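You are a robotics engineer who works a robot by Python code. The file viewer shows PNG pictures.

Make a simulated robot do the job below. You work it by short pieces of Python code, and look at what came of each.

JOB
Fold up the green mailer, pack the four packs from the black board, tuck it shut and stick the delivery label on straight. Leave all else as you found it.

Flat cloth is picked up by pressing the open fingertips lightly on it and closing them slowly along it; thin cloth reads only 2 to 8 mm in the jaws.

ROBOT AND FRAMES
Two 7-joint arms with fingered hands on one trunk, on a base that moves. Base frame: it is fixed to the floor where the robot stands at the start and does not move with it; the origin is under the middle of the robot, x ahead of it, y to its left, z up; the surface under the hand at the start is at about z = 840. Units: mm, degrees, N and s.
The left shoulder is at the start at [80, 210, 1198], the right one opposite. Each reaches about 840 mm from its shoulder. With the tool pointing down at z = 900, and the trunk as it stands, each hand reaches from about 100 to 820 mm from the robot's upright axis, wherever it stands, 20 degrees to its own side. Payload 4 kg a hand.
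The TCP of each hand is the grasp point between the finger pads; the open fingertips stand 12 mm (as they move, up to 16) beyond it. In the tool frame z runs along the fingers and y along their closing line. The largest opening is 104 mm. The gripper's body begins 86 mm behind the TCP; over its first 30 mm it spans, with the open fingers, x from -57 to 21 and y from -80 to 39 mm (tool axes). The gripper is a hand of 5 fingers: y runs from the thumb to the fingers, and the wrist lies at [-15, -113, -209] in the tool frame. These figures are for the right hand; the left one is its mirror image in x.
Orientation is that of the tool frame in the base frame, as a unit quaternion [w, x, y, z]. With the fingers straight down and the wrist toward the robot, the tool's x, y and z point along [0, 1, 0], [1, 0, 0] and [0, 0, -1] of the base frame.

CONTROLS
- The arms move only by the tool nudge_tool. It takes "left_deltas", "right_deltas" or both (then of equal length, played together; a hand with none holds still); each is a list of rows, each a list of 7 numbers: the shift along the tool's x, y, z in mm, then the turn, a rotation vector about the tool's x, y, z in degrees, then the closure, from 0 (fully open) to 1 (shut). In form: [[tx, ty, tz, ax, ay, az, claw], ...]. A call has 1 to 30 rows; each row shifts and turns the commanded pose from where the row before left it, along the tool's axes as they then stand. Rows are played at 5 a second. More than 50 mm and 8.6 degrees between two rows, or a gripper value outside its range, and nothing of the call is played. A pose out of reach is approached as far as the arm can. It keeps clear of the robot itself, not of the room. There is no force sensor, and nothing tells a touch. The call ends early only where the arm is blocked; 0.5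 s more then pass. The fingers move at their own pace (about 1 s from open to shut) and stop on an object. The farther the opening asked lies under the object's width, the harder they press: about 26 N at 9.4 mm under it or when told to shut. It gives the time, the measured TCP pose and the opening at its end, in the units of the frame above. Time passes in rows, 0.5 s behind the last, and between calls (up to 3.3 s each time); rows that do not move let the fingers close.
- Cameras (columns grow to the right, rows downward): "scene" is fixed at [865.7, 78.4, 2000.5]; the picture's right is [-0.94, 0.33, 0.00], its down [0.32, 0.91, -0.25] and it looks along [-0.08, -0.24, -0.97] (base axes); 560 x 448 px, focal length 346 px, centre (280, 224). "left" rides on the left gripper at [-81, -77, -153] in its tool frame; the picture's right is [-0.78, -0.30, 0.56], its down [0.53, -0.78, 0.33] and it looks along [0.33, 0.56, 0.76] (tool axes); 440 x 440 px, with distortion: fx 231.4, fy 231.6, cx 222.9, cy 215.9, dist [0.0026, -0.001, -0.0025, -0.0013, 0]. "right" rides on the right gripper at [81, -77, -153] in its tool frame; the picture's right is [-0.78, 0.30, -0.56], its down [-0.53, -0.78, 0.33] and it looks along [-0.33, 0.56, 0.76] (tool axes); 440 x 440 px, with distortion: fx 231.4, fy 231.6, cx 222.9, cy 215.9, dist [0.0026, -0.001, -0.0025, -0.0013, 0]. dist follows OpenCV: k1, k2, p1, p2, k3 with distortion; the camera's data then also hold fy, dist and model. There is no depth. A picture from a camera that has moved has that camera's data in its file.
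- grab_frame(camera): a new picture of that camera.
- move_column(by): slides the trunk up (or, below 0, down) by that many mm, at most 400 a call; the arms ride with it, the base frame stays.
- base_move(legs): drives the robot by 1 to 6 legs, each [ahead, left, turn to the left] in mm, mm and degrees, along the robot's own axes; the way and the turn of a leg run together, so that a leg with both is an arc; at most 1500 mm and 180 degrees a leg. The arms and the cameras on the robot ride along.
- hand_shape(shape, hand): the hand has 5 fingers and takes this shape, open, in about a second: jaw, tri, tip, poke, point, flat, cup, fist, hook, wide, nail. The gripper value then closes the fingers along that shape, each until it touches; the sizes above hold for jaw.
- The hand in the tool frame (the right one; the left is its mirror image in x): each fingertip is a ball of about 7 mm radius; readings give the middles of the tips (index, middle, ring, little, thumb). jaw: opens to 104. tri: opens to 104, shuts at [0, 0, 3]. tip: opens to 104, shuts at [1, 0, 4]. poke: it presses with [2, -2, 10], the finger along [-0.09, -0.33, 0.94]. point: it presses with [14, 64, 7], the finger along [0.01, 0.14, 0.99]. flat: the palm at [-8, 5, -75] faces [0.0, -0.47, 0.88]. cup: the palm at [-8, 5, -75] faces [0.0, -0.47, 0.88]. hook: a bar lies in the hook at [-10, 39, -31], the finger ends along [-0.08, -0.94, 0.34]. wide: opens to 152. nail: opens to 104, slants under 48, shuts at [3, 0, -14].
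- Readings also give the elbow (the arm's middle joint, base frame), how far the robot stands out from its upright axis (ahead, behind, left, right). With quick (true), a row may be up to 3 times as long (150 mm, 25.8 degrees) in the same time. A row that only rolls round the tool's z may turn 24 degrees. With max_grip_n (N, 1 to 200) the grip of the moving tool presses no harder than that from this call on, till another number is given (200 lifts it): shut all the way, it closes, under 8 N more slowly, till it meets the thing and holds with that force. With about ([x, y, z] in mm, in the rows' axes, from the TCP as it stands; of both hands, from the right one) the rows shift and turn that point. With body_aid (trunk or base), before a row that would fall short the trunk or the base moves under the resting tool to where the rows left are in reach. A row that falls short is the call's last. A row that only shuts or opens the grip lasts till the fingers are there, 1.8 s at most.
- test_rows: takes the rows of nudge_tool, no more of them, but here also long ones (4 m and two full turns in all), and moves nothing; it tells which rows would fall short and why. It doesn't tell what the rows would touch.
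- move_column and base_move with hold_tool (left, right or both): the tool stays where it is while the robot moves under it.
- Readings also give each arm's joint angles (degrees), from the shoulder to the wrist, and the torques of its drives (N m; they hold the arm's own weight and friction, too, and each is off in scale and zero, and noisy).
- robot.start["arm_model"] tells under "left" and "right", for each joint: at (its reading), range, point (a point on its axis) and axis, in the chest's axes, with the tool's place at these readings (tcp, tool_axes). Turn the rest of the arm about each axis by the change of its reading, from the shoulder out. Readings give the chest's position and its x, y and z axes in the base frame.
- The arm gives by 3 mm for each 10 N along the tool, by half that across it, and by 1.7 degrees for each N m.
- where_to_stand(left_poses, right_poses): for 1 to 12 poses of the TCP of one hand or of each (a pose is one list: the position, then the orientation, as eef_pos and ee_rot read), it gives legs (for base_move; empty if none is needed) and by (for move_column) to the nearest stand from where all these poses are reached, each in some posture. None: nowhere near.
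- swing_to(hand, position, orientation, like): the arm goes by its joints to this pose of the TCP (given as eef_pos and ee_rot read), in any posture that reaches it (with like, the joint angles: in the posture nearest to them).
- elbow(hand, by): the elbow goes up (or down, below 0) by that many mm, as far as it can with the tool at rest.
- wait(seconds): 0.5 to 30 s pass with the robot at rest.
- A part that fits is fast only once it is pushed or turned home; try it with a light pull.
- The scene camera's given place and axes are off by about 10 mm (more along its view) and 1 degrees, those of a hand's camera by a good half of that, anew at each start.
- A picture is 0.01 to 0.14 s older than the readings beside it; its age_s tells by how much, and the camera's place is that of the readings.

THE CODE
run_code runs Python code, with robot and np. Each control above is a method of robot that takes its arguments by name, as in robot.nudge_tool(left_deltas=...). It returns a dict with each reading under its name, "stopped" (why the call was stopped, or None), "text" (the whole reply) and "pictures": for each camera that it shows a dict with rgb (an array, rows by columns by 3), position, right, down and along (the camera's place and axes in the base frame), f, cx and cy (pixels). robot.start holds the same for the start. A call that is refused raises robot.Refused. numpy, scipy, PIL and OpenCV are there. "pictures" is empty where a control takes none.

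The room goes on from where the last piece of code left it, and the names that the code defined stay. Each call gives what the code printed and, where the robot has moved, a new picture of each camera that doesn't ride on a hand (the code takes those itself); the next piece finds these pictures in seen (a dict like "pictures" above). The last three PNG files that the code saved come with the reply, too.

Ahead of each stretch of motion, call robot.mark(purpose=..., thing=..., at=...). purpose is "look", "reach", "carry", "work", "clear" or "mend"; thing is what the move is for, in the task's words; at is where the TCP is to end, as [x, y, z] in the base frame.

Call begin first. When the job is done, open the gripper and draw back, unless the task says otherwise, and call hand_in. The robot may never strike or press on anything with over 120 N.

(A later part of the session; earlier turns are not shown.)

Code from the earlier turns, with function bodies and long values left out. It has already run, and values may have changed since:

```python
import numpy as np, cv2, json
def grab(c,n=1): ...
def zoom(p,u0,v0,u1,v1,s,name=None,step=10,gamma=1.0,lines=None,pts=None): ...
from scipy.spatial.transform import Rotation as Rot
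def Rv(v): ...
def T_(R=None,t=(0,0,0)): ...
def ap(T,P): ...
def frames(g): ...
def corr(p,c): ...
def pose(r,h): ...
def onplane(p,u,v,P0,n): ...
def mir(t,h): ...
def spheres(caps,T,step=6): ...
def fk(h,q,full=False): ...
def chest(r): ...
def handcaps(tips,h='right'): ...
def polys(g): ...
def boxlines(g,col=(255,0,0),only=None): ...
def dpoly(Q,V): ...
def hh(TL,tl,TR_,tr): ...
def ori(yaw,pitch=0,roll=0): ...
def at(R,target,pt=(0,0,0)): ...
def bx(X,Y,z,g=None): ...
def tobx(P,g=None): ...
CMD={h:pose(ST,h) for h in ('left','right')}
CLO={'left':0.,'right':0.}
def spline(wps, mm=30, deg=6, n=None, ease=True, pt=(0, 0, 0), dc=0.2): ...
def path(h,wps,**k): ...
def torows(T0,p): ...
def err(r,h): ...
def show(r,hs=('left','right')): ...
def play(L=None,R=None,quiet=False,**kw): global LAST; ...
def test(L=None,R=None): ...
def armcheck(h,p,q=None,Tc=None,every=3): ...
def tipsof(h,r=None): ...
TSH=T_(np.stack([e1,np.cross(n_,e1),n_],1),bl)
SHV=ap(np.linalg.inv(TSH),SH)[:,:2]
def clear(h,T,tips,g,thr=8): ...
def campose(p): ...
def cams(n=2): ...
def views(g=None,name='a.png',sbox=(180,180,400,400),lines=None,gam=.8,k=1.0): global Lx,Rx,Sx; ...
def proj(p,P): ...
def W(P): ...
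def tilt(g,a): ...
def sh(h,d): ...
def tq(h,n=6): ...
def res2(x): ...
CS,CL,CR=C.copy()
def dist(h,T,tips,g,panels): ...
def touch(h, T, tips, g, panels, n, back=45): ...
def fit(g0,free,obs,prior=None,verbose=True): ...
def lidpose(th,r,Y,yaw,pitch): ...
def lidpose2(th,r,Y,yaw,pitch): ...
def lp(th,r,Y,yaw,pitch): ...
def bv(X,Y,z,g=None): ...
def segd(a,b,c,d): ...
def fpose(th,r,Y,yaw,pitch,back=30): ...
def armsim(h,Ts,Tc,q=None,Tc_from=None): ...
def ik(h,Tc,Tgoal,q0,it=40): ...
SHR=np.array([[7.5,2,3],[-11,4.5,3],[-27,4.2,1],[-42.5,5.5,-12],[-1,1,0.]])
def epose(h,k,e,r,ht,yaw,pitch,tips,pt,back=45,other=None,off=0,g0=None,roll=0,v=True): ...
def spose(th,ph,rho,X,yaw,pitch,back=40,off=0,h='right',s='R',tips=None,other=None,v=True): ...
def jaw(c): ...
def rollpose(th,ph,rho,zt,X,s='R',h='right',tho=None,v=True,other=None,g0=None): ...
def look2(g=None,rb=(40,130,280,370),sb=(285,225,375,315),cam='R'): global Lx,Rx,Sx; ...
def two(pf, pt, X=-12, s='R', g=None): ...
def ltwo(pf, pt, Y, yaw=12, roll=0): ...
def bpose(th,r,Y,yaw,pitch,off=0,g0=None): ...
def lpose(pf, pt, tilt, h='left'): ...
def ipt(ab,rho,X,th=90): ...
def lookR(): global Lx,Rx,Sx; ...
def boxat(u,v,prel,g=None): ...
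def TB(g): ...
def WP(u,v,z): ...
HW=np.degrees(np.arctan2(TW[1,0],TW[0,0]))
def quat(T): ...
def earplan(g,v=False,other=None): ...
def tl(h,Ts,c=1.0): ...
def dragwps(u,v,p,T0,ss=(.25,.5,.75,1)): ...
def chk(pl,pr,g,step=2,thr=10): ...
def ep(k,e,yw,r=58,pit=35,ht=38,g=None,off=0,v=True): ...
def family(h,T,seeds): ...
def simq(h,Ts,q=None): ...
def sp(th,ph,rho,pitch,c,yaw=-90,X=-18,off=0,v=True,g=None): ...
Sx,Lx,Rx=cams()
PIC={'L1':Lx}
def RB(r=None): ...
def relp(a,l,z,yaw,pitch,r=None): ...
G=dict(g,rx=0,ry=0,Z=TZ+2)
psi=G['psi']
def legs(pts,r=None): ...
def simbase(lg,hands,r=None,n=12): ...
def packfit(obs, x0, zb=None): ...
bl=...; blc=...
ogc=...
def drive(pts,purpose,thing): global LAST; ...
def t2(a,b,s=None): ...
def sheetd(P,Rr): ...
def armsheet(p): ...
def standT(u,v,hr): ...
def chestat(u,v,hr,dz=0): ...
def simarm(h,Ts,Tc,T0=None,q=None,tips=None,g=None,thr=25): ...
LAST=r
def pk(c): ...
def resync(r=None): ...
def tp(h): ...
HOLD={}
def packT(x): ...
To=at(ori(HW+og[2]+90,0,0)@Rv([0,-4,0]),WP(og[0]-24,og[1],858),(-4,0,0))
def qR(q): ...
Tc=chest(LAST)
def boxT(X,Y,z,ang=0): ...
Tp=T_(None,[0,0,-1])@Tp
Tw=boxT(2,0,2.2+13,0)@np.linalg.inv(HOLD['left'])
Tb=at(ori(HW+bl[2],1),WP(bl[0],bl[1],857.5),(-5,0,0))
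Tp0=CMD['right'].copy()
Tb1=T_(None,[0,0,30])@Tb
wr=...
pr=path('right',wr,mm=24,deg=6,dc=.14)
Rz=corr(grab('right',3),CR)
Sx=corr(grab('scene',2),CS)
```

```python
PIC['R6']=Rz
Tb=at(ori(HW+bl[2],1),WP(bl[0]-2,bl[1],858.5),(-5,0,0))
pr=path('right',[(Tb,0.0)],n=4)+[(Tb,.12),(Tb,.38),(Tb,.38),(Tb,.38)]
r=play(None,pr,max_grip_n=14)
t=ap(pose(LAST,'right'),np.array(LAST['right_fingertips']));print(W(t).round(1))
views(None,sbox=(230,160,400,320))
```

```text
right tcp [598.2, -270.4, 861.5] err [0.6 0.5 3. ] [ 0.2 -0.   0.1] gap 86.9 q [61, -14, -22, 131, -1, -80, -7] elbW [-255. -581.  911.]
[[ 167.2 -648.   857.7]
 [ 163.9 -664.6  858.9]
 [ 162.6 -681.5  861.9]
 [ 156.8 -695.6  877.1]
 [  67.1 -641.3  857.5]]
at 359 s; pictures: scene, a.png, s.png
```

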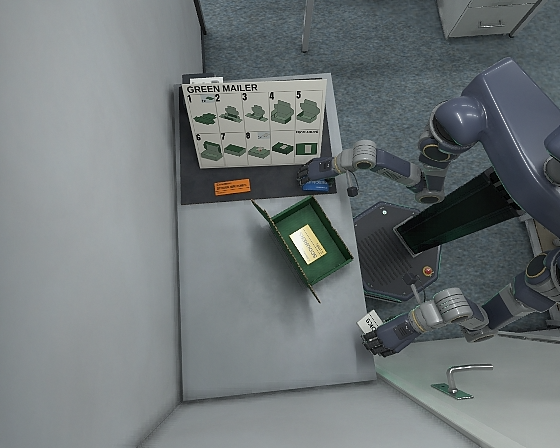

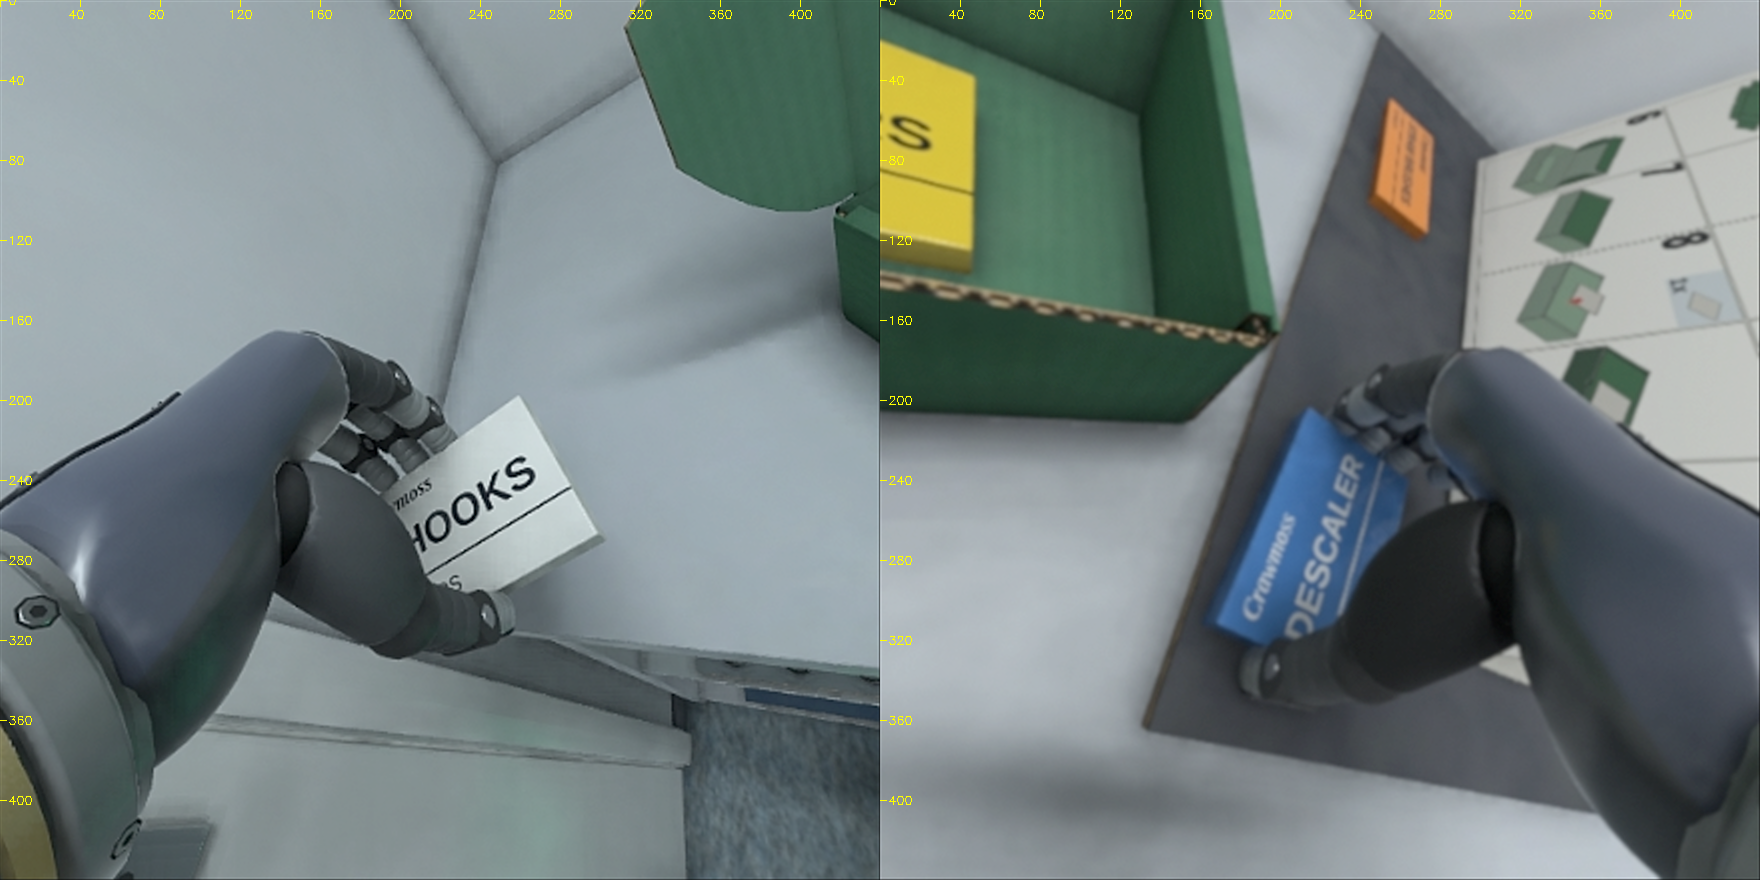

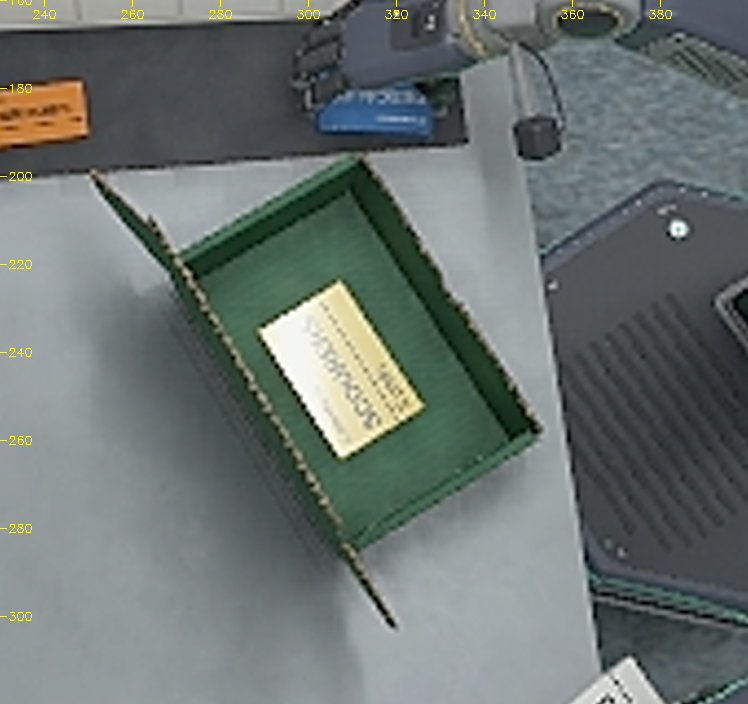

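```python
blx=bl.copy();blx[0]=116;blx[6]=849;HOLD['right']=np.linalg.inv(pose(LAST,'right'))@packT(blx)
Tp=T_(None,[0,0,-2])@boxT(2,0,15.2,0)@np.linalg.inv(HOLD['right']);print(tobx(Tp[:3,3]).round(1))
wr=[T_(None,[-4,-6,55])@CMD['right'],at(ori(HW+2,2),WP(112,-625,946)),at(ori(psi-6,1),bx(-10,-45,106)),T_(None,[0,0,60])@Tp,T_(None,[0,0,14])@Tp,Tp]
pr=path('right',wr,mm=22,deg=6)
def packlow(T,H,L,Wd):
    F=T@H;P=ap(F,np.array([[a*L/2,b*Wd/2,0] for a in (-1,0,1) for b in (-1,0,1)]));Fr=frames(G);Pl=polys(G)
    return min((round(dpoly(ap(np.linalg.inv(Fr[k]),P),Pl[k]).min()),k) for k in Pl if k!='base')
print([packlow(T,HOLD['right'],89,61) for T,c in pr]);chk(None,pr,G,step=3,thr=14)
robot.mark(purpose='carry',thing='blue pack (descaler)',at=Tp[:3,3].tolist())
r=play(None,pr)
print(tobx(ap(pose(LAST,'right'),np.array(LAST['right_fingertips']))).round(1))
views(None,sbox=(230,160,400,320))
```

```text
[ 0.8  5.4 25.7]
[(46, 'F'), (48, 'F'), (48, 'F'), (43, 'F'), (29, 'R'), (20, 'Rg'), (17, 'Rg'), (19, 'Rg'), (17, 'Rg'), (17, 'Rg'), (17, 'Rg'), (21, 'Rg'), (35, 'Ri'), (40, 'F'), (36, 'B'), (35, 'B'), (35, 'B'), (34, 'B'), (34, 'B')]
0  {'sheet': ('f3c', 36.7)} ('cam', 'cam', 256)
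3  {} ('cam', 'cam', 245)
6  {} ('cam', 'cam', 207)
9  {} ('cam', 'cam', 175)
12  {} ('cam', 'cam', 141)
15  {} ('cam', 'cam', 110)
18  {'base': ('tc', 13.0)} ('cam', 'cam', 131)
right tcp [692.8, -77.0, 867.1] err [-2.5 -0.6  1.4] [-0.  -0.3  0. ] gap 87.4 q [36, 10, -40, 115, 3, -84, 7] elbW [-137. -643.  901.]
[[ 49.5  11.8  23.5]
 [ 48.4  -5.   24.8]
 [ 49.4 -22.   27.7]
 [ 45.4 -36.6  42.9]
 [-50.6   5.5  22.8]]
at 363 s; pictures: scene, a.png, s.png
```

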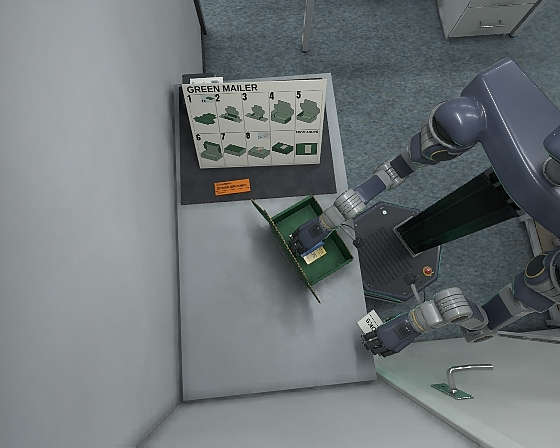

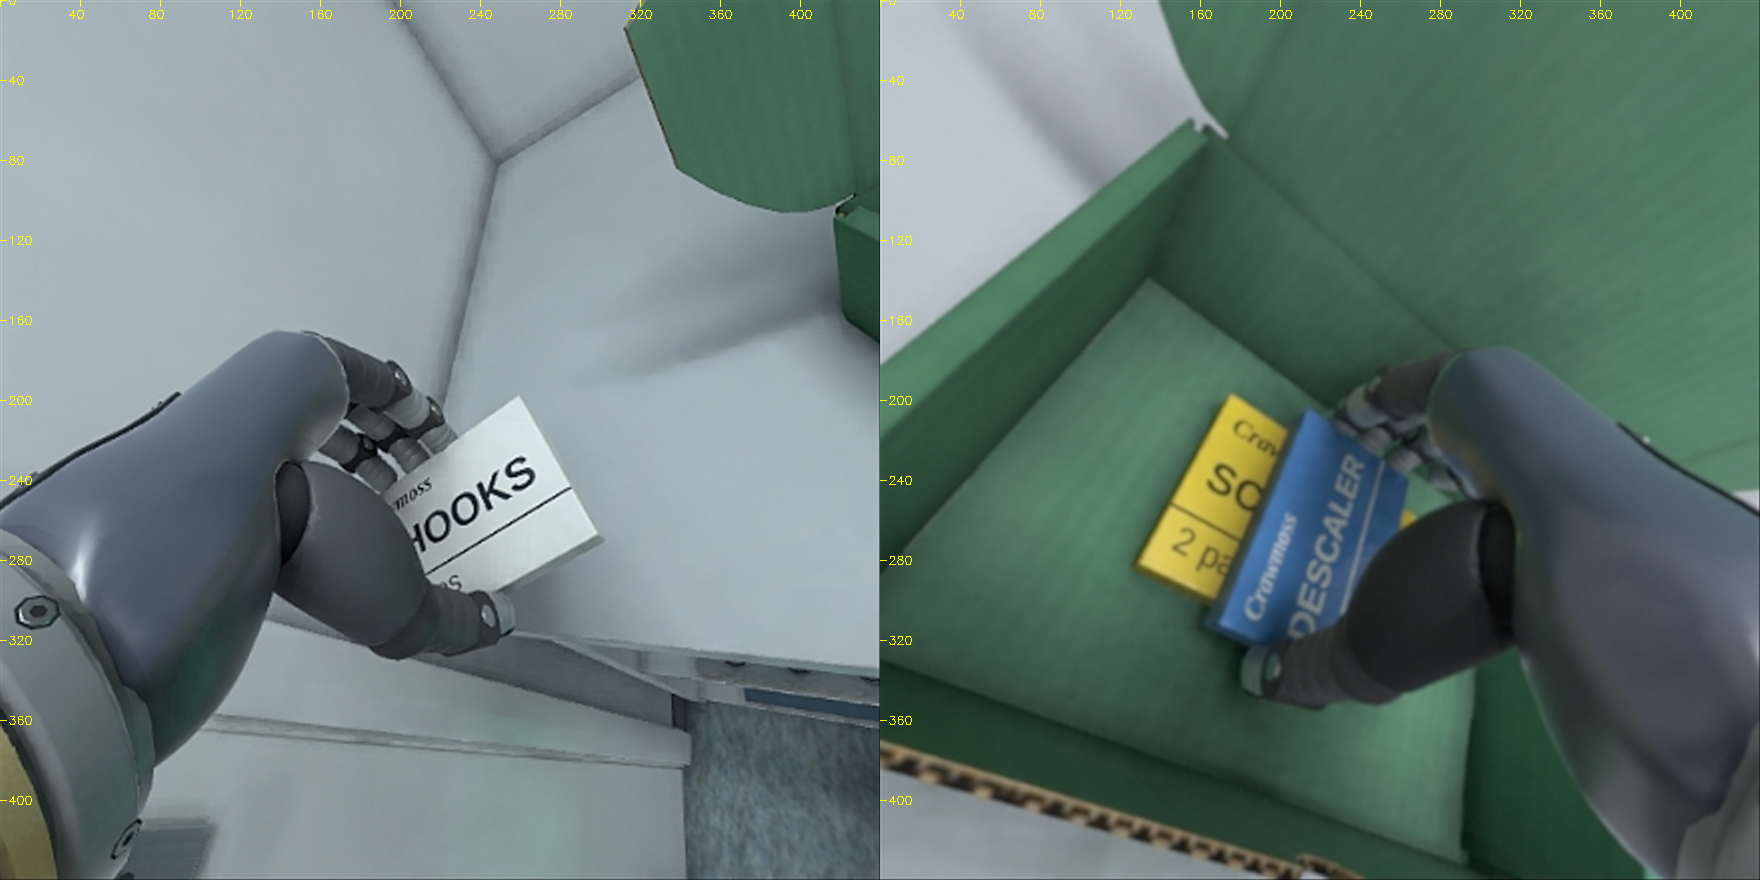

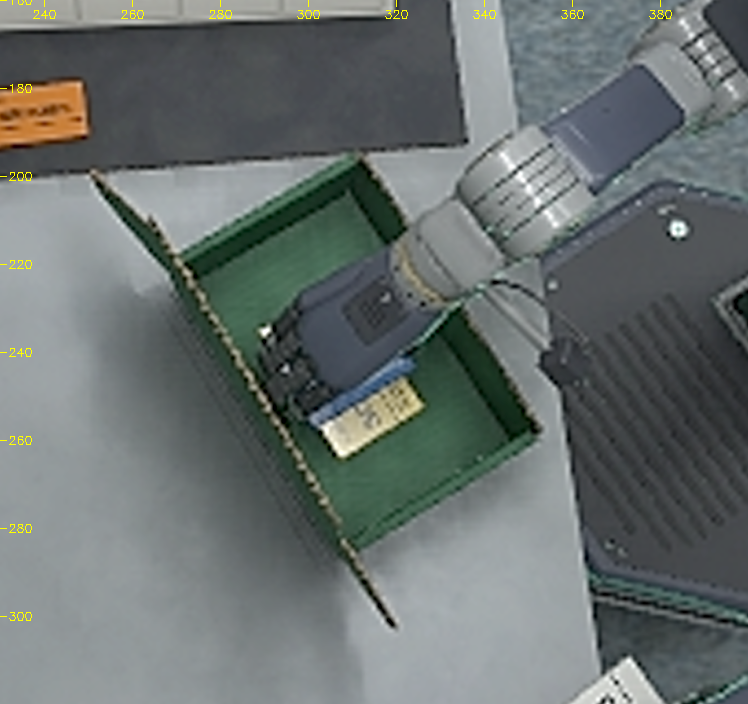

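```python
Tp0=CMD['right'].copy()
W3=at(ori(HW+25,8),WP(330,-655,985))
wr=[(Tp0,0.0),(T_(None,bv(-6,0,75))@Tp0,0.0),(at(ori(HW+22,6),WP(185,-570,975)),0.15),(W3,0.3)]
pr=path('right',wr,mm=24,deg=6,dc=.19)
Tw=T_(None,[0,0,-1.5])@boxT(2,0,29.2,0)@np.linalg.inv(HOLD['left']);print(tobx(Tw[:3,3]).round(1))
wl=[at(ori(psi,6),bx(-15,110,120)),T_(None,bv(-3,8,62))@Tw,T_(None,[0,0,14])@Tw,Tw]
pl=[(CMD['left'],CLO['left'])]*6+path('left',wl,mm=24,deg=6)
print(len(pl),len(pr));chk(pl,pr,G,step=2,thr=20)
print([packlow(T,HOLD['left'],66,101) for T,c in pl[6:]])
q=simarm('right',[w[0] for w in wr],Tc);simarm('left',wl,Tc)
simarm('right',[at(ori(HW+60,2),WP(378,-663,935)),T_(None,[0,0,30])@To,To],Tc,W3,q)
for q0 in ([35,45,10,86,10,-95,0],[45,45,-5,86,25,-92,-15]):
    q2,e,p=ik('right',Tc,W3,q0,100);print(q2.round(),W(p[3]).round(),armsheet(p))
    simarm('right',[at(ori(HW+60,2),WP(378,-663,935)),T_(None,[0,0,30])@To,To],Tc,W3,q2)
```

```text
[ 6.7 -5.  39.4]
24 20
0 {} {'base': ('tc', 13.0), 'table': ('tc', 15.0)} ('cam', 'cam', 131)
2 {} {'base': ('tc', 13.6), 'F': ('tc', 16.5), 'B': ('f2c', 13.0), 'table': ('tc', 15.6)} ('cam', 'cam', 130)
4 {} {'F': ('tc', 16.9), 'B': ('f2c', 18.6), 'lid': ('f2c', 18.5)} ('cam', 'cam', 108)
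6 {} {} ('cam', 'cam', 98)
8 {} {} ('cam', 'cam', 95)
10 {} {} ('cam', 'cam', 102)
12 {} {} ('cam', 'cam', 98)
14 {} {} ('cam', 'cam', 93)
16 {} {} ('cam', 'cam', 87)
18 {} {} ('cam', 'cam', 75)
20 {} {} ('cam', 'cam', 61)
22 {} {} ('cam', 'cam', 81)
23 {} {} ('cam', 'cam', 88)
[(107, 'WL'), (94, 'WL'), (82, 'WL'), (74, 'WL'), (65, 'L'), (47, 'Lg'), (35, 'Lg'), (33, 'Lg'), (33, 'Lg'), (28, 'Lg'), (30, 'Lg'), (24, 'Lg'), (36, 'Li'), (50, 'Li'), (50, 'B'), (47, 'B'), (46, 'B'), (46, 'B')]
     r [36, 11, -40, 114, 3, -84, 7] e 0 elb [-136. -644.  899.] arm-sheet 177 {'base': ('tc', 13.0), 'B': ('f1b', 23.9), 'table': ('tc', 15.0)}
     r [33, 24, -39, 120, 10, -100, 14] e 0 elb [ -67. -649.  917.] arm-sheet 127 {}
     r [52, 23, -25, 125, 23, -102, -5] e 0 elb [ -84. -675.  914.] arm-sheet 126 {}
     r [55, 43, -19, 90, 36, -89, -21] e 0 elb [  -6. -722.  966.] arm-sheet 45 {}
     l [-12, 49, -55, 96, 1, -107, 63] e 0 elb [-156. -180.  991.] arm-sheet 411 {}
     l [-29, 61, -51, 67, 9, -98, 70] e 0 elb [-107. -246. 1041.] arm-sheet 327 {'lid': ('f1b', 25.0)}
     l [-30, 58, -53, 62, 7, -91, 72] e 0 elb [-116. -250. 1026.] arm-sheet 297 {'B': ('f1b', 18.8), 'lid': ('f1b', 19.3)}
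     l [-31, 56, -53, 61, 7, -89, 73] e 0 elb [-119. -249. 1021.] arm-sheet 290 {'B': ('f1b', 18.4), 'lid': ('f1b', 20.7)}
     r [52, 60, -20, 49, 54, -91, -63] e 0 elb [  53. -736. 1032.] arm-sheet 28 {}
     r [46, 70, -22, 21, 58, -95, -103] e 0 elb [  85. -723. 1079.] arm-sheet 35 {}
     r [45, 70, -22, 16, 57, -91, -107] e 0 elb [  86. -719. 1076.] arm-sheet 35 {'table': ('f0c', 6.3), 'sheet': ('tc', 28.2)}
[ 37.  42.   8.  90.  23. -96. -32.] [  12. -653.  961.] 82
     r [41, 59, 6, 49, 33, -97, -70] e 0 elb [  68. -683. 1027.] arm-sheet 69 {}
     r [42, 70, 3, 21, 34, -98, -106] e 0 elb [  92. -694. 1074.] arm-sheet 51 {}
     r [42, 69, 2, 16, 34, -93, -109] e 0 elb [  92. -695. 1072.] arm-sheet 35 {'table': ('f0c', 6.3), 'sheet': ('tc', 28.2)}
[ 46.  42.  -5.  90.  30. -93. -26.] [   2. -687.  961.] 62
     r [47, 59, -7, 49, 44, -95, -66] e 0 elb [  60. -710. 1027.] arm-sheet 47 {}
     r [44, 70, -10, 21, 46, -96, -104] e 0 elb [  89. -709. 1075.] arm-sheet 51 {}
     r [44, 69, -10, 16, 46, -92, -108] e 0 elb [  88. -707. 1073.] arm-sheet 35 {'table': ('f0c', 6.3), 'sheet': ('tc', 28.2)}
at 363 s; pictures: none, as the robot has not moved
```

```python
robot.mark(purpose='carry',thing='white pack (S-hooks)',at=Tw[:3,3].tolist())
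r=play(pl,pr)
print(tobx(ap(pose(LAST,'left'),np.array(LAST['left_fingertips']))).round(1))
views(None,sbox=(180,100,400,320),lines=pk(ogc)+[(ap(TSH,np.c_[np.r_[SHV,SHV[:1]],np.zeros(5)]),(0,0,255))])
PIC['R7']=Rx
q=np.array(LAST['right_joint angles']);q,e,p=ik('right',chest(LAST),CMD['right'],q);print(armsheet(p))
```

```text
left tcp [703.8, -86.4, 883.2] err [ 0.6 -1.1  3.8] [-0.2  0.1  0. ] gap 57.6 q [-34, 53, -45, 62, 0, -90, 69] elbW [-129. -266. 1005.]
right tcp [805.6, -328.2, 986.5] err [1.1 1.5 1.5] [0.3 0.1 0.3] gap 72.6 q [55, 43, -18, 91, 37, -90, -21] elbW [  -4. -722.  967.]
[[ 39.7 -11.6  39.9]
 [ 40.6   4.5  39.8]
 [ 39.6  20.9  43.3]
 [ 36.9  37.   55.7]
 [-35.   -6.5  39.9]]
44
at 370 s; pictures: scene, a.png, s.png
```

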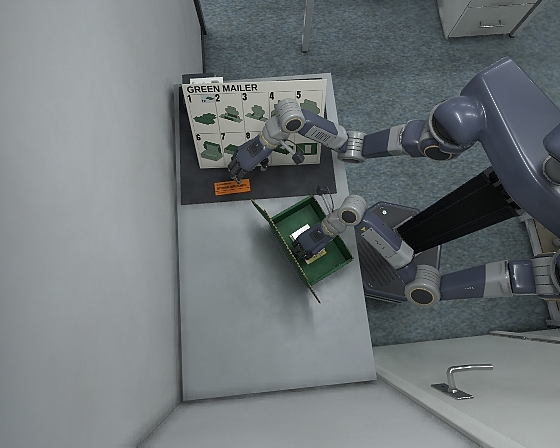

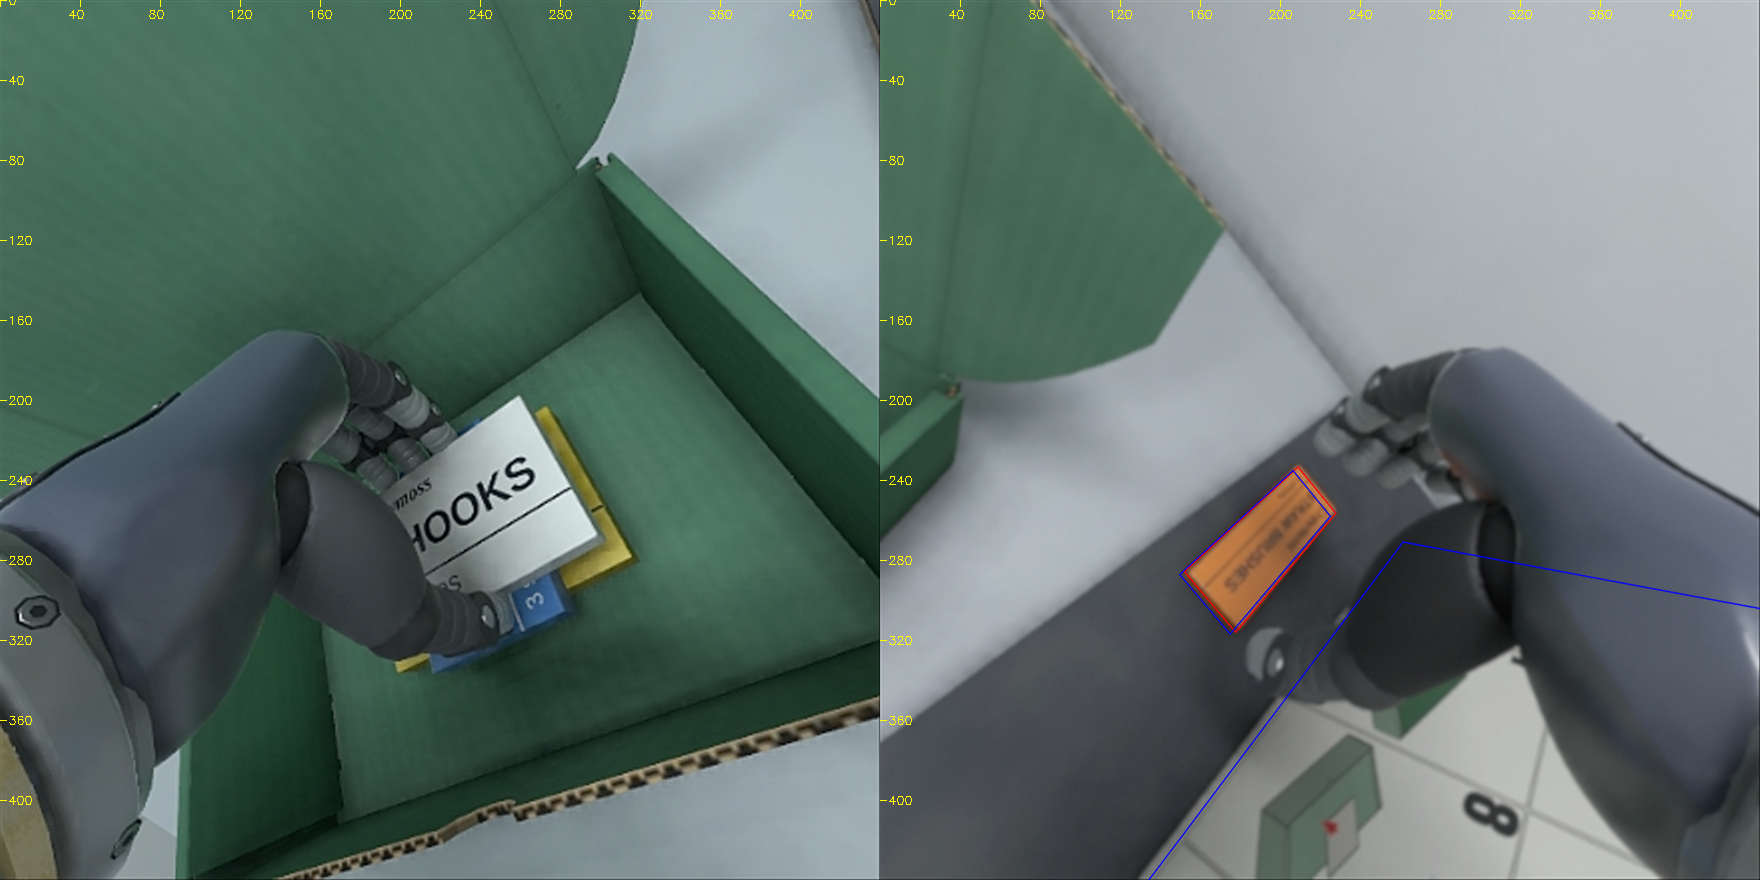

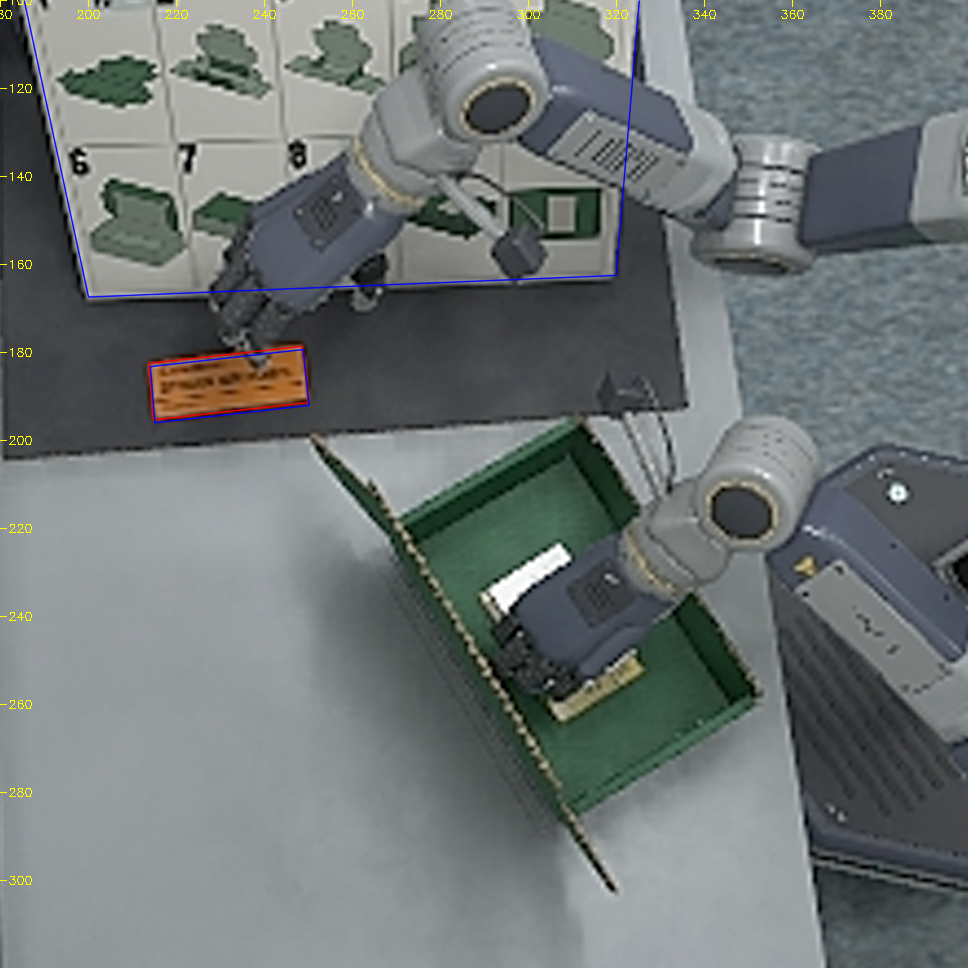

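```python
G.update(WR=-10,WL=0,B=88,lid=-2)
TLh=T_(None,[0,0,-7])@CMD['left'];tL=tipsof('left')
def wp_(h,e,yw,r,x,pit,off=0,g=None,oth=None,v=True):
    k='WR' if h=='right' else 'WL';sg=1 if h=='right' else -1
    gg=dict(g or G);gg[k]=e;F=frames(gg)[k];n=F[:3,2];pt=mir(SHR[0],h)
    T=at(ori(gg['psi']+yw*sg,pit),ap(F,[r,sg*x,-9]),pt)
    T,kk,nm,s=touch(h,T,SHR,gg,[k],n,back=50);T=T_(None,-n*off)@T
    if v: print(k,e,nm,s,tobx(ap(T,pt)).round(),clear(h,T,SHR,gg,14),(hh(oth[0],oth[1],T,SHR) if h=='right' else hh(T,SHR,oth[0],oth[1])) if oth else '')
    return T
oth=(TLh,tL)
WR0=wp_('right',-10,64,52,72,38,off=14,oth=oth)
WRp=[wp_('right',e,yw,r,72,pit,oth=oth) for e,yw,r,pit in ((-8,64,52,38),(20,64,54,38),(50,64,55,38),(80,62,55,38),(105,58,56,38),(128,54,57,38),(148,50,58,38))]
ap0=[at(ori(HW+55,22),WP(365,-635,985)),at(ori(HW+84,35),WP(372,-575,985)),WR0]
for T in ap0: print(tobx(ap(T,SHR[0])).round(),clear('right',T,SHR,G,30))
q=simarm('right',ap0+WRp,Tc)
```

```text
WR -10 f0a -15.5 [ 135. -155.  144.] {'WR': ('f0a', 12.2)} ('cam', 'cam', 156)
WR -8 f0a -15.0 [ 119. -159.  145.] {'WR': ('f0a', 0.1)} ('cam', 'cam', 155)
WR 20 f0a -7.6 [  85. -167.  148.] {'WR': ('f0a', 0.1)} ('palm', 'f0c', 148)
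WR 50 f0b -4.0 [  54. -156.  150.] {'WR': ('f0b', 0.0)} ('cam', 'f0a', 119)
WR 80 f0b -4.1 [  36. -133.  151.] {'WR': ('f0b', 0.0)} ('cam', 'palm', 92)
WR 105 f0b -3.7 [  30. -109.  152.] {'WR': ('f0b', 0.0)} ('cam', 'palm', 72)
WR 128 f1b -6.0 [ 34. -88. 151.] {'lid': ('f3b', 13.7), 'WR': ('f1b', 0.0)} ('cam', 'ta', 59)
WR 148 f2b -12.7 [ 39. -73. 151.] {'lid': ('f3b', 8.2), 'WR': ('f2b', 0.0)} ('cam', 'cam', 46)
[  94. -255.  143.] {}
[ 123. -205.  144.] {'WR': ('f0b', 27.2)}
[ 135. -155.  144.] {'WR': ('f0a', 12.2)}
     r [56, 50, -15, 67, 66, -87, -58] e 0 elb [  16. -735.  990.] arm-sheet 19 {}
     r [47, 65, -14, 28, 85, -98, -89] e 0 elb [  74. -722. 1055.] arm-sheet 20 {'WR': ('f0b', 23.9)}
     r [43, 65, -14, 27, 88, -99, -91] e 0 elb [  80. -700. 1053.] arm-sheet 48 {'WR': ('palm', 13.3)}
     r [44, 62, -14, 33, 88, -101, -88] e 0 elb [  70. -706. 1040.] arm-sheet 58 {'WR': ('f0a', 5.5)}
     r [48, 57, -13, 43, 88, -104, -84] e 0 elb [  50. -717. 1018.] arm-sheet 39 {'lid': ('f0c', 21.5), 'WR': ('f0c', -7.0)}
     r [51, 51, -13, 55, 89, -106, -79] e 0 elb [  26. -718.  992.] arm-sheet 27 {'lid': ('f1c', 16.9), 'WR': ('f2c', -7.0)}
     r [52, 44, -13, 67, 88, -105, -73] e 0 elb [   1. -711.  967.] arm-sheet 26 {'lid': ('f2c', 6.4), 'WR': ('f3c', -4.8)}
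     r [52, 38, -13, 77, 87, -101, -68] e 0 elb [ -22. -700.  948.] arm-sheet 30 {'lid': ('f3c', -2.3), 'tuck': ('f3b', 24.0), 'WR': ('f3c', -2.8)}
     r [51, 33, -14, 84, 84, -96, -64] e 0 elb [ -39. -690.  936.] arm-sheet 40 {'lid': ('f3c', -5.9), 'tuck': ('f3b', 16.4), 'WR': ('f3b', 1.5)}
     r [50, 30, -14, 89, 82, -91, -61] e 0 elb [ -53. -682.  927.] arm-sheet 57 {'lid': ('f3c', -7.0), 'tuck': ('f3a', 13.0), 'WR': ('f3b', 5.5)}
at 370 s; pictures: none, as the robot has not moved
```

```python
ap0=[(at(ori(HW+45,14),WP(358,-628,985)),0.6),(at(ori(HW+76,30),WP(372,-578,985)),1.0),(WR0,1.0)]
q=simarm('right',[a[0] for a in ap0],Tc,tips=SHR)
pr=path('right',ap0,mm=20,deg=6)
chk(None,pr,G,step=2,thr=20)
pl=path('left',[TLh],n=4)
robot.mark(purpose='reach',thing='mailer lid: right wing',at=WR0[:3,3].tolist())
r=play(pl,pr)
views(G,sbox=(200,130,400,320))
```

```text
r [54, 49, -17, 76, 53, -86, -42] e 0 elb [  13. -727.  984.] arm-sheet 33 {}
     r [49, 59, -15, 45, 80, -93, -78] e 0 elb [  54. -724. 1026.] arm-sheet 29 {}
     r [43, 65, -15, 27, 88, -99, -91] e 0 elb [  80. -700. 1053.] arm-sheet 45 {'WR': ('f0a', 12.2)}
0  {} ('cam', 'cam', 90)
2  {} ('cam', 'cam', 98)
4  {} ('cam', 'cam', 110)
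6  {} ('cam', 'cam', 127)
8  {} ('cam', 'cam', 144)
10  {} ('cam', 'cam', 157)
12  {'WR': ('f0a', 12.5)} ('cam', 'cam', 156)
13  {'WR': ('f0a', 12.8)} ('cam', 'cam', 155)
left tcp [704.6, -87.3, 881.5] err [ 1.4 -2.   9.1] [-0.3 -0.  -0.2] gap 57.9 q [-34, 54, -44, 62, 0, -89, 69] elbW [-131. -266. 1010.]
right tcp [867.2, -210.5, 986.1] err [1.  0.3 0.6] [ 0.2  0.  -0. ] gap 0.0 q [41, 64, -8, 28, 83, -101, -90] elbW [  82. -691. 1049.]
at 378 s; pictures: scene, a.png, s.png
```

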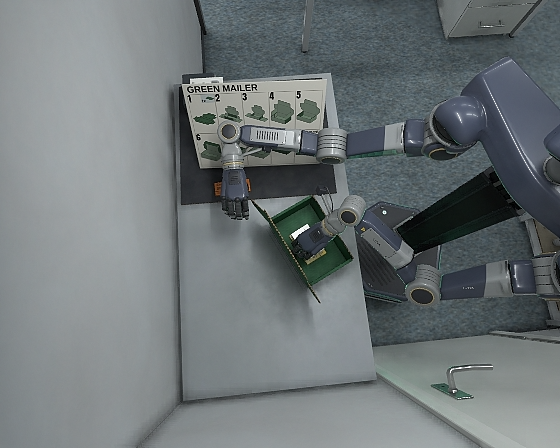

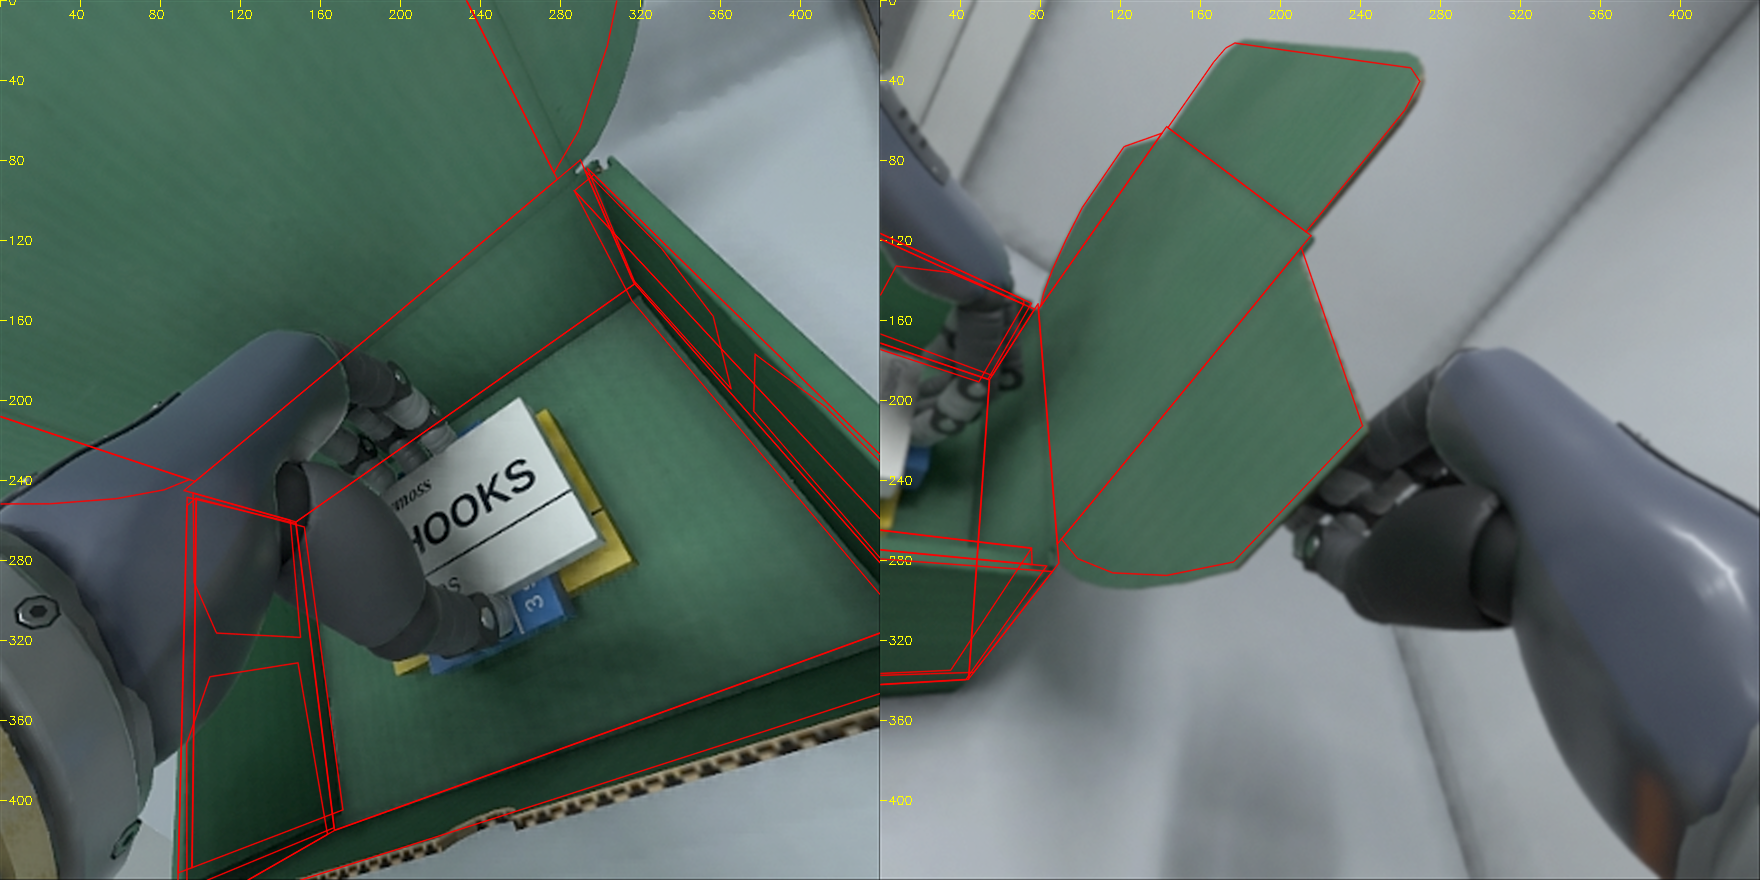

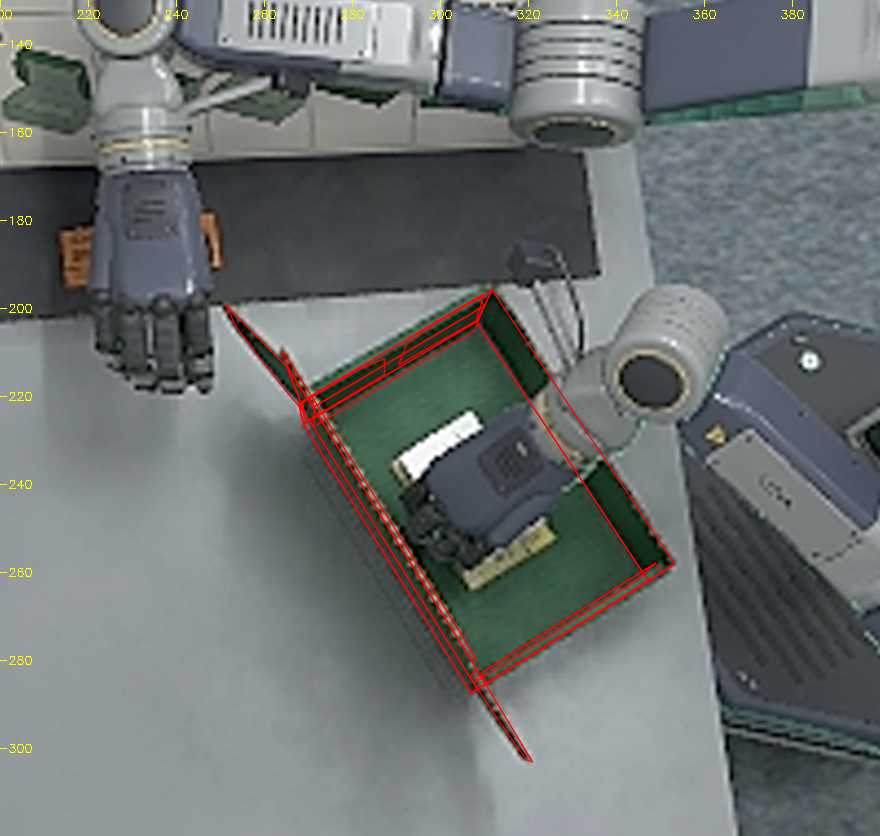

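```python
def contact(h,T,k,gg):
    P,Rr,N=spheres(handcaps(SHR,h),T);F=frames(gg)[k];Q=ap(np.linalg.inv(F),P);d=dpoly(Q,polys(gg)[k])-Rr;i=d.argmin();return Q[i].round()
def wq(h,e,yw,r,x,pit,off=0,oth=None,v=True):
    T=wp_(h,e,yw,r,x,pit,off=off,oth=oth,v=v);k='WR' if h=='right' else 'WL'
    if v: print('      contact w,x,n',contact(h,T,k,dict(G,**{k:e})))
    return T
for x0,pit,r0 in [(36,34,56),(45,38,58),(30,30,58)]:
    print('---',x0,pit)
    Ws=[wq('right',e,yw,r,x,pit,oth=oth) for e,yw,r,x in ((-8,66,r0,x0),(25,66,r0,x0+3),(60,64,r0,x0+12),(100,58,56,62))]
    simarm('right',Ws,Tc,tips=SHR,thr=-50)
```

```text
--- 36 34
WR -8 f0a -15.4 [ 117. -163.  109.] {'WR': ('f0a', 0.2)} ('palm', 'f0b', 152)
      contact w,x,n [ 72. 102.  -9.]
WR 25 f0a -6.7 [  76. -168.  115.] {'WR': ('f0a', 0.1)} ('palm', 'f0b', 140)
      contact w,x,n [ 66.  94. -12.]
WR 60 f0b -4.9 [  45. -151.  127.] {'WR': ('f0b', 0.0)} ('cam', 'palm', 106)
      contact w,x,n [ 54.  69. -11.]
WR 100 f0b -5.2 [  29. -115.  142.] {'WR': ('f0b', 0.0)} ('cam', 'palm', 73)
      contact w,x,n [ 56.  83. -11.]
     r [42, 63, -10, 26, 79, -102, -95] e 0 elb [  76. -696. 1044.] arm-sheet 56 {}
     r [46, 56, -9, 42, 80, -107, -88] e 0 elb [  49. -706. 1011.] arm-sheet 37 {}
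     r [48, 47, -8, 59, 81, -108, -79] e 0 elb [  18. -703.  979.] arm-sheet 33 {}
     r [48, 38, -8, 77, 81, -104, -68] e 0 elb [ -15. -689.  949.] arm-sheet 35 {}
--- 45 38
WR -8 f0a -13.8 [ 116. -165.  119.] {'WR': ('f0a', 0.3)} ('palm', 'f0b', 156)
      contact w,x,n [ 71. 102. -10.]
WR 25 f0a -6.3 [  75. -170.  124.] {'WR': ('f0a', 0.0), 'sheet': ('wr', 30.0)} ('palm', 'f0c', 144)
      contact w,x,n [ 64.  95. -12.]
WR 60 f0b -4.1 [  43. -151.  136.] {'WR': ('f0b', 0.0), 'sheet': ('wr', 35.3)} ('cam', 'f0a', 107)
      contact w,x,n [ 58.  79. -11.]
WR 100 f0b -3.8 [  30. -114.  142.] {'WR': ('f0b', 0.0)} ('cam', 'palm', 72)
      contact w,x,n [ 57.  84. -11.]
     r [43, 64, -9, 24, 82, -103, -96] e 0 elb [  78. -698. 1048.] arm-sheet 44 {}
     r [47, 56, -8, 40, 82, -108, -89] e 0 elb [  50. -708. 1013.] arm-sheet 27 {'sheet': ('wr', 30.0)}
     r [49, 47, -7, 58, 84, -109, -80] e 0 elb [  17. -703.  978.] arm-sheet 29 {'sheet': ('wr', 35.3)}
     r [48, 37, -7, 76, 83, -104, -70] e 0 elb [ -21. -687.  945.] arm-sheet 32 {}
--- 30 30
WR -8 palm -17.9 [ 119. -165.  103.] {'WR': ('palm', 0.3)} ('palm', 'f0b', 154)
      contact w,x,n [ 82. 110. -11.]
WR 25 f0a -6.8 [  75. -170.  109.] {'WR': ('f0a', 0.1)} ('palm', 'f0b', 140)
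      contact w,x,n [ 64.  88. -12.]
WR 60 f0a -6.2 [  43. -153.  121.] {'WR': ('f0a', 0.0)} ('cam', 'palm', 105)
      contact w,x,n [ 59.  90. -12.]
WR 100 f0b -6.6 [  29. -117.  142.] {'WR': ('f0b', 0.0)} ('cam', 'palm', 74)
      contact w,x,n [ 56.  83. -11.]
     r [42, 64, -11, 27, 76, -101, -94] e 0 elb [  78. -694. 1047.] arm-sheet 67 {}
     r [46, 56, -10, 43, 77, -107, -88] e 0 elb [  49. -706. 1011.] arm-sheet 45 {}
     r [48, 48, -9, 60, 78, -109, -79] e 0 elb [  19. -704.  980.] arm-sheet 35 {}
     r [48, 40, -9, 78, 78, -105, -66] e 0 elb [ -10. -691.  953.] arm-sheet 37 {}
at 378 s; pictures: none, as the robot has not moved
```

```python
def wq(h,e,yw,r,x,pit,roll,off=0,oth=None,v=True,g=None):
    k='WR' if h=='right' else 'WL';sg=1 if h=='right' else -1
    gg=dict(g or G);gg[k]=e;F=frames(gg)[k];n=F[:3,2];pt=mir(SHR[0],h)
    T=at(ori(gg['psi']+yw*sg,pit,roll*sg),ap(F,[r,sg*x,-9]),pt)
    T,kk,nm,s=touch(h,T,SHR,gg,[k],n,back=50);c=contact(h,T,k,gg);T=T_(None,-n*off)@T
    if v: print(k,e,nm,s,'contact',c,tobx(ap(T,pt)).round(),clear(h,T,SHR,gg,14),(hh(oth[0],oth[1],T,SHR) if h=='right' else hh(T,SHR,oth[0],oth[1])) if oth else '')
    return T
WRp=[wq('right',*a,oth=oth) for a in ((-8,64,56,62,36,15),(20,66,56,62,34,12),(50,66,56,62,33,8),(80,63,56,64,33,5),(105,58,57,66,34,3),(128,54,58,68,36,0),(148,50,59,70,38,0))]
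simarm('right',WRp,Tc,tips=SHR,thr=-50)
print(tl('right',WRp))
```

```text
WR -8 f0c -1.2 contact [ 56.  62. -10.] [ 105. -165.  136.] {'WR': ('f0c', 0.2)} ('palm', 'f0c', 152)
WR 20 f0c -1.0 contact [ 56.  62. -10.] [  77. -167.  138.] {'WR': ('f0c', 0.0)} ('palm', 'f0c', 144)
WR 50 f0b -2.2 contact [ 52.  83. -11.] [  51. -156.  140.] {'WR': ('f0b', 0.0)} ('cam', 'f0a', 123)
WR 80 f0b -4.5 contact [ 54.  85. -11.] [  34. -134.  143.] {'WR': ('f0b', 0.0)} ('cam', 'f0a', 96)
WR 105 f0b -4.8 contact [ 56.  87. -11.] [  29. -110.  146.] {'WR': ('f0b', 0.0)} ('cam', 'palm', 74)
WR 128 f1b -6.8 contact [ 41.  93. -11.] [ 32. -88. 147.] {'lid': ('f3b', 13.8), 'WR': ('f1b', 0.0)} ('cam', 'ta', 57)
WR 148 f2b -12.7 contact [ 27.  96. -11.] [ 38. -72. 149.] {'lid': ('f3b', 8.7), 'WR': ('f2b', 0.0)} ('cam', 'cam', 45)
     r [42, 67, -9, 20, 80, -106, -82] e 0 elb [  86. -700. 1064.] arm-sheet 51 {}
     r [45, 62, -9, 33, 80, -110, -79] e 0 elb [  70. -706. 1039.] arm-sheet 49 {}
     r [47, 54, -9, 49, 81, -111, -75] e 0 elb [  44. -706. 1005.] arm-sheet 43 {}
     r [48, 46, -8, 64, 81, -109, -70] e 0 elb [  15. -699.  974.] arm-sheet 38 {}
     r [48, 39, -8, 77, 81, -105, -65] e 0 elb [ -13. -688.  950.] arm-sheet 41 {}
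     r [47, 33, -8, 85, 80, -99, -64] e 0 elb [ -36. -677.  935.] arm-sheet 48 {}
     r [46, 29, -8, 90, 79, -94, -62] e 0 elb [ -52. -669.  925.] arm-sheet 62 {}
every row is in reach
right fingertips at the last pose, as now bent (base frame): [[749.0, -142.0, 990.0], [765.0, -152.0, 990.0], [779.0, -161.0, 993.0], [788.0, -173.0, 1003.0], [754.0, -151.0, 988.0]]
at 380 s; pictures: scene
```

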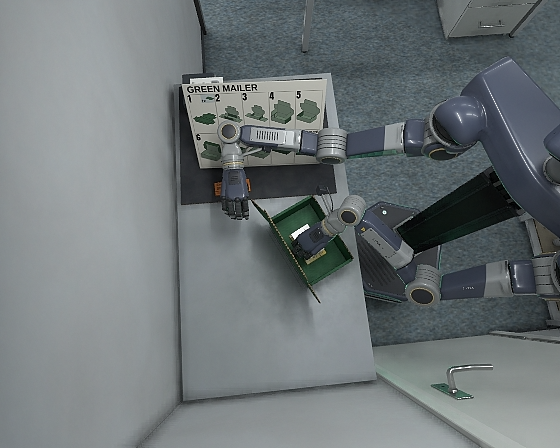

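```python
WRp=[wq('right',*a,oth=oth,v=False) for a in ((-8,64,56,62,36,15),(20,66,56,62,34,12),(50,66,56,62,33,8),(80,63,56,62,35,5),(105,56,57,62,39,3))]
robot.mark(purpose='work',thing='mailer lid: right wing',at=WRp[-1][:3,3].tolist())
r=play(None,path('right',WRp,mm=14,deg=4))
views(dict(G,WR=105),sbox=(200,130,400,320))
```

```text
right tcp [750.4, -188.3, 984.3] err [-1.8 -1.1  1.9] [ 0.1  0.  -0. ] gap 0.0 q [52, 35, -12, 78, 86, -100, -66] elbW [ -31. -695.  940.]
at 388 s; pictures: scene, a.png, s.png
```

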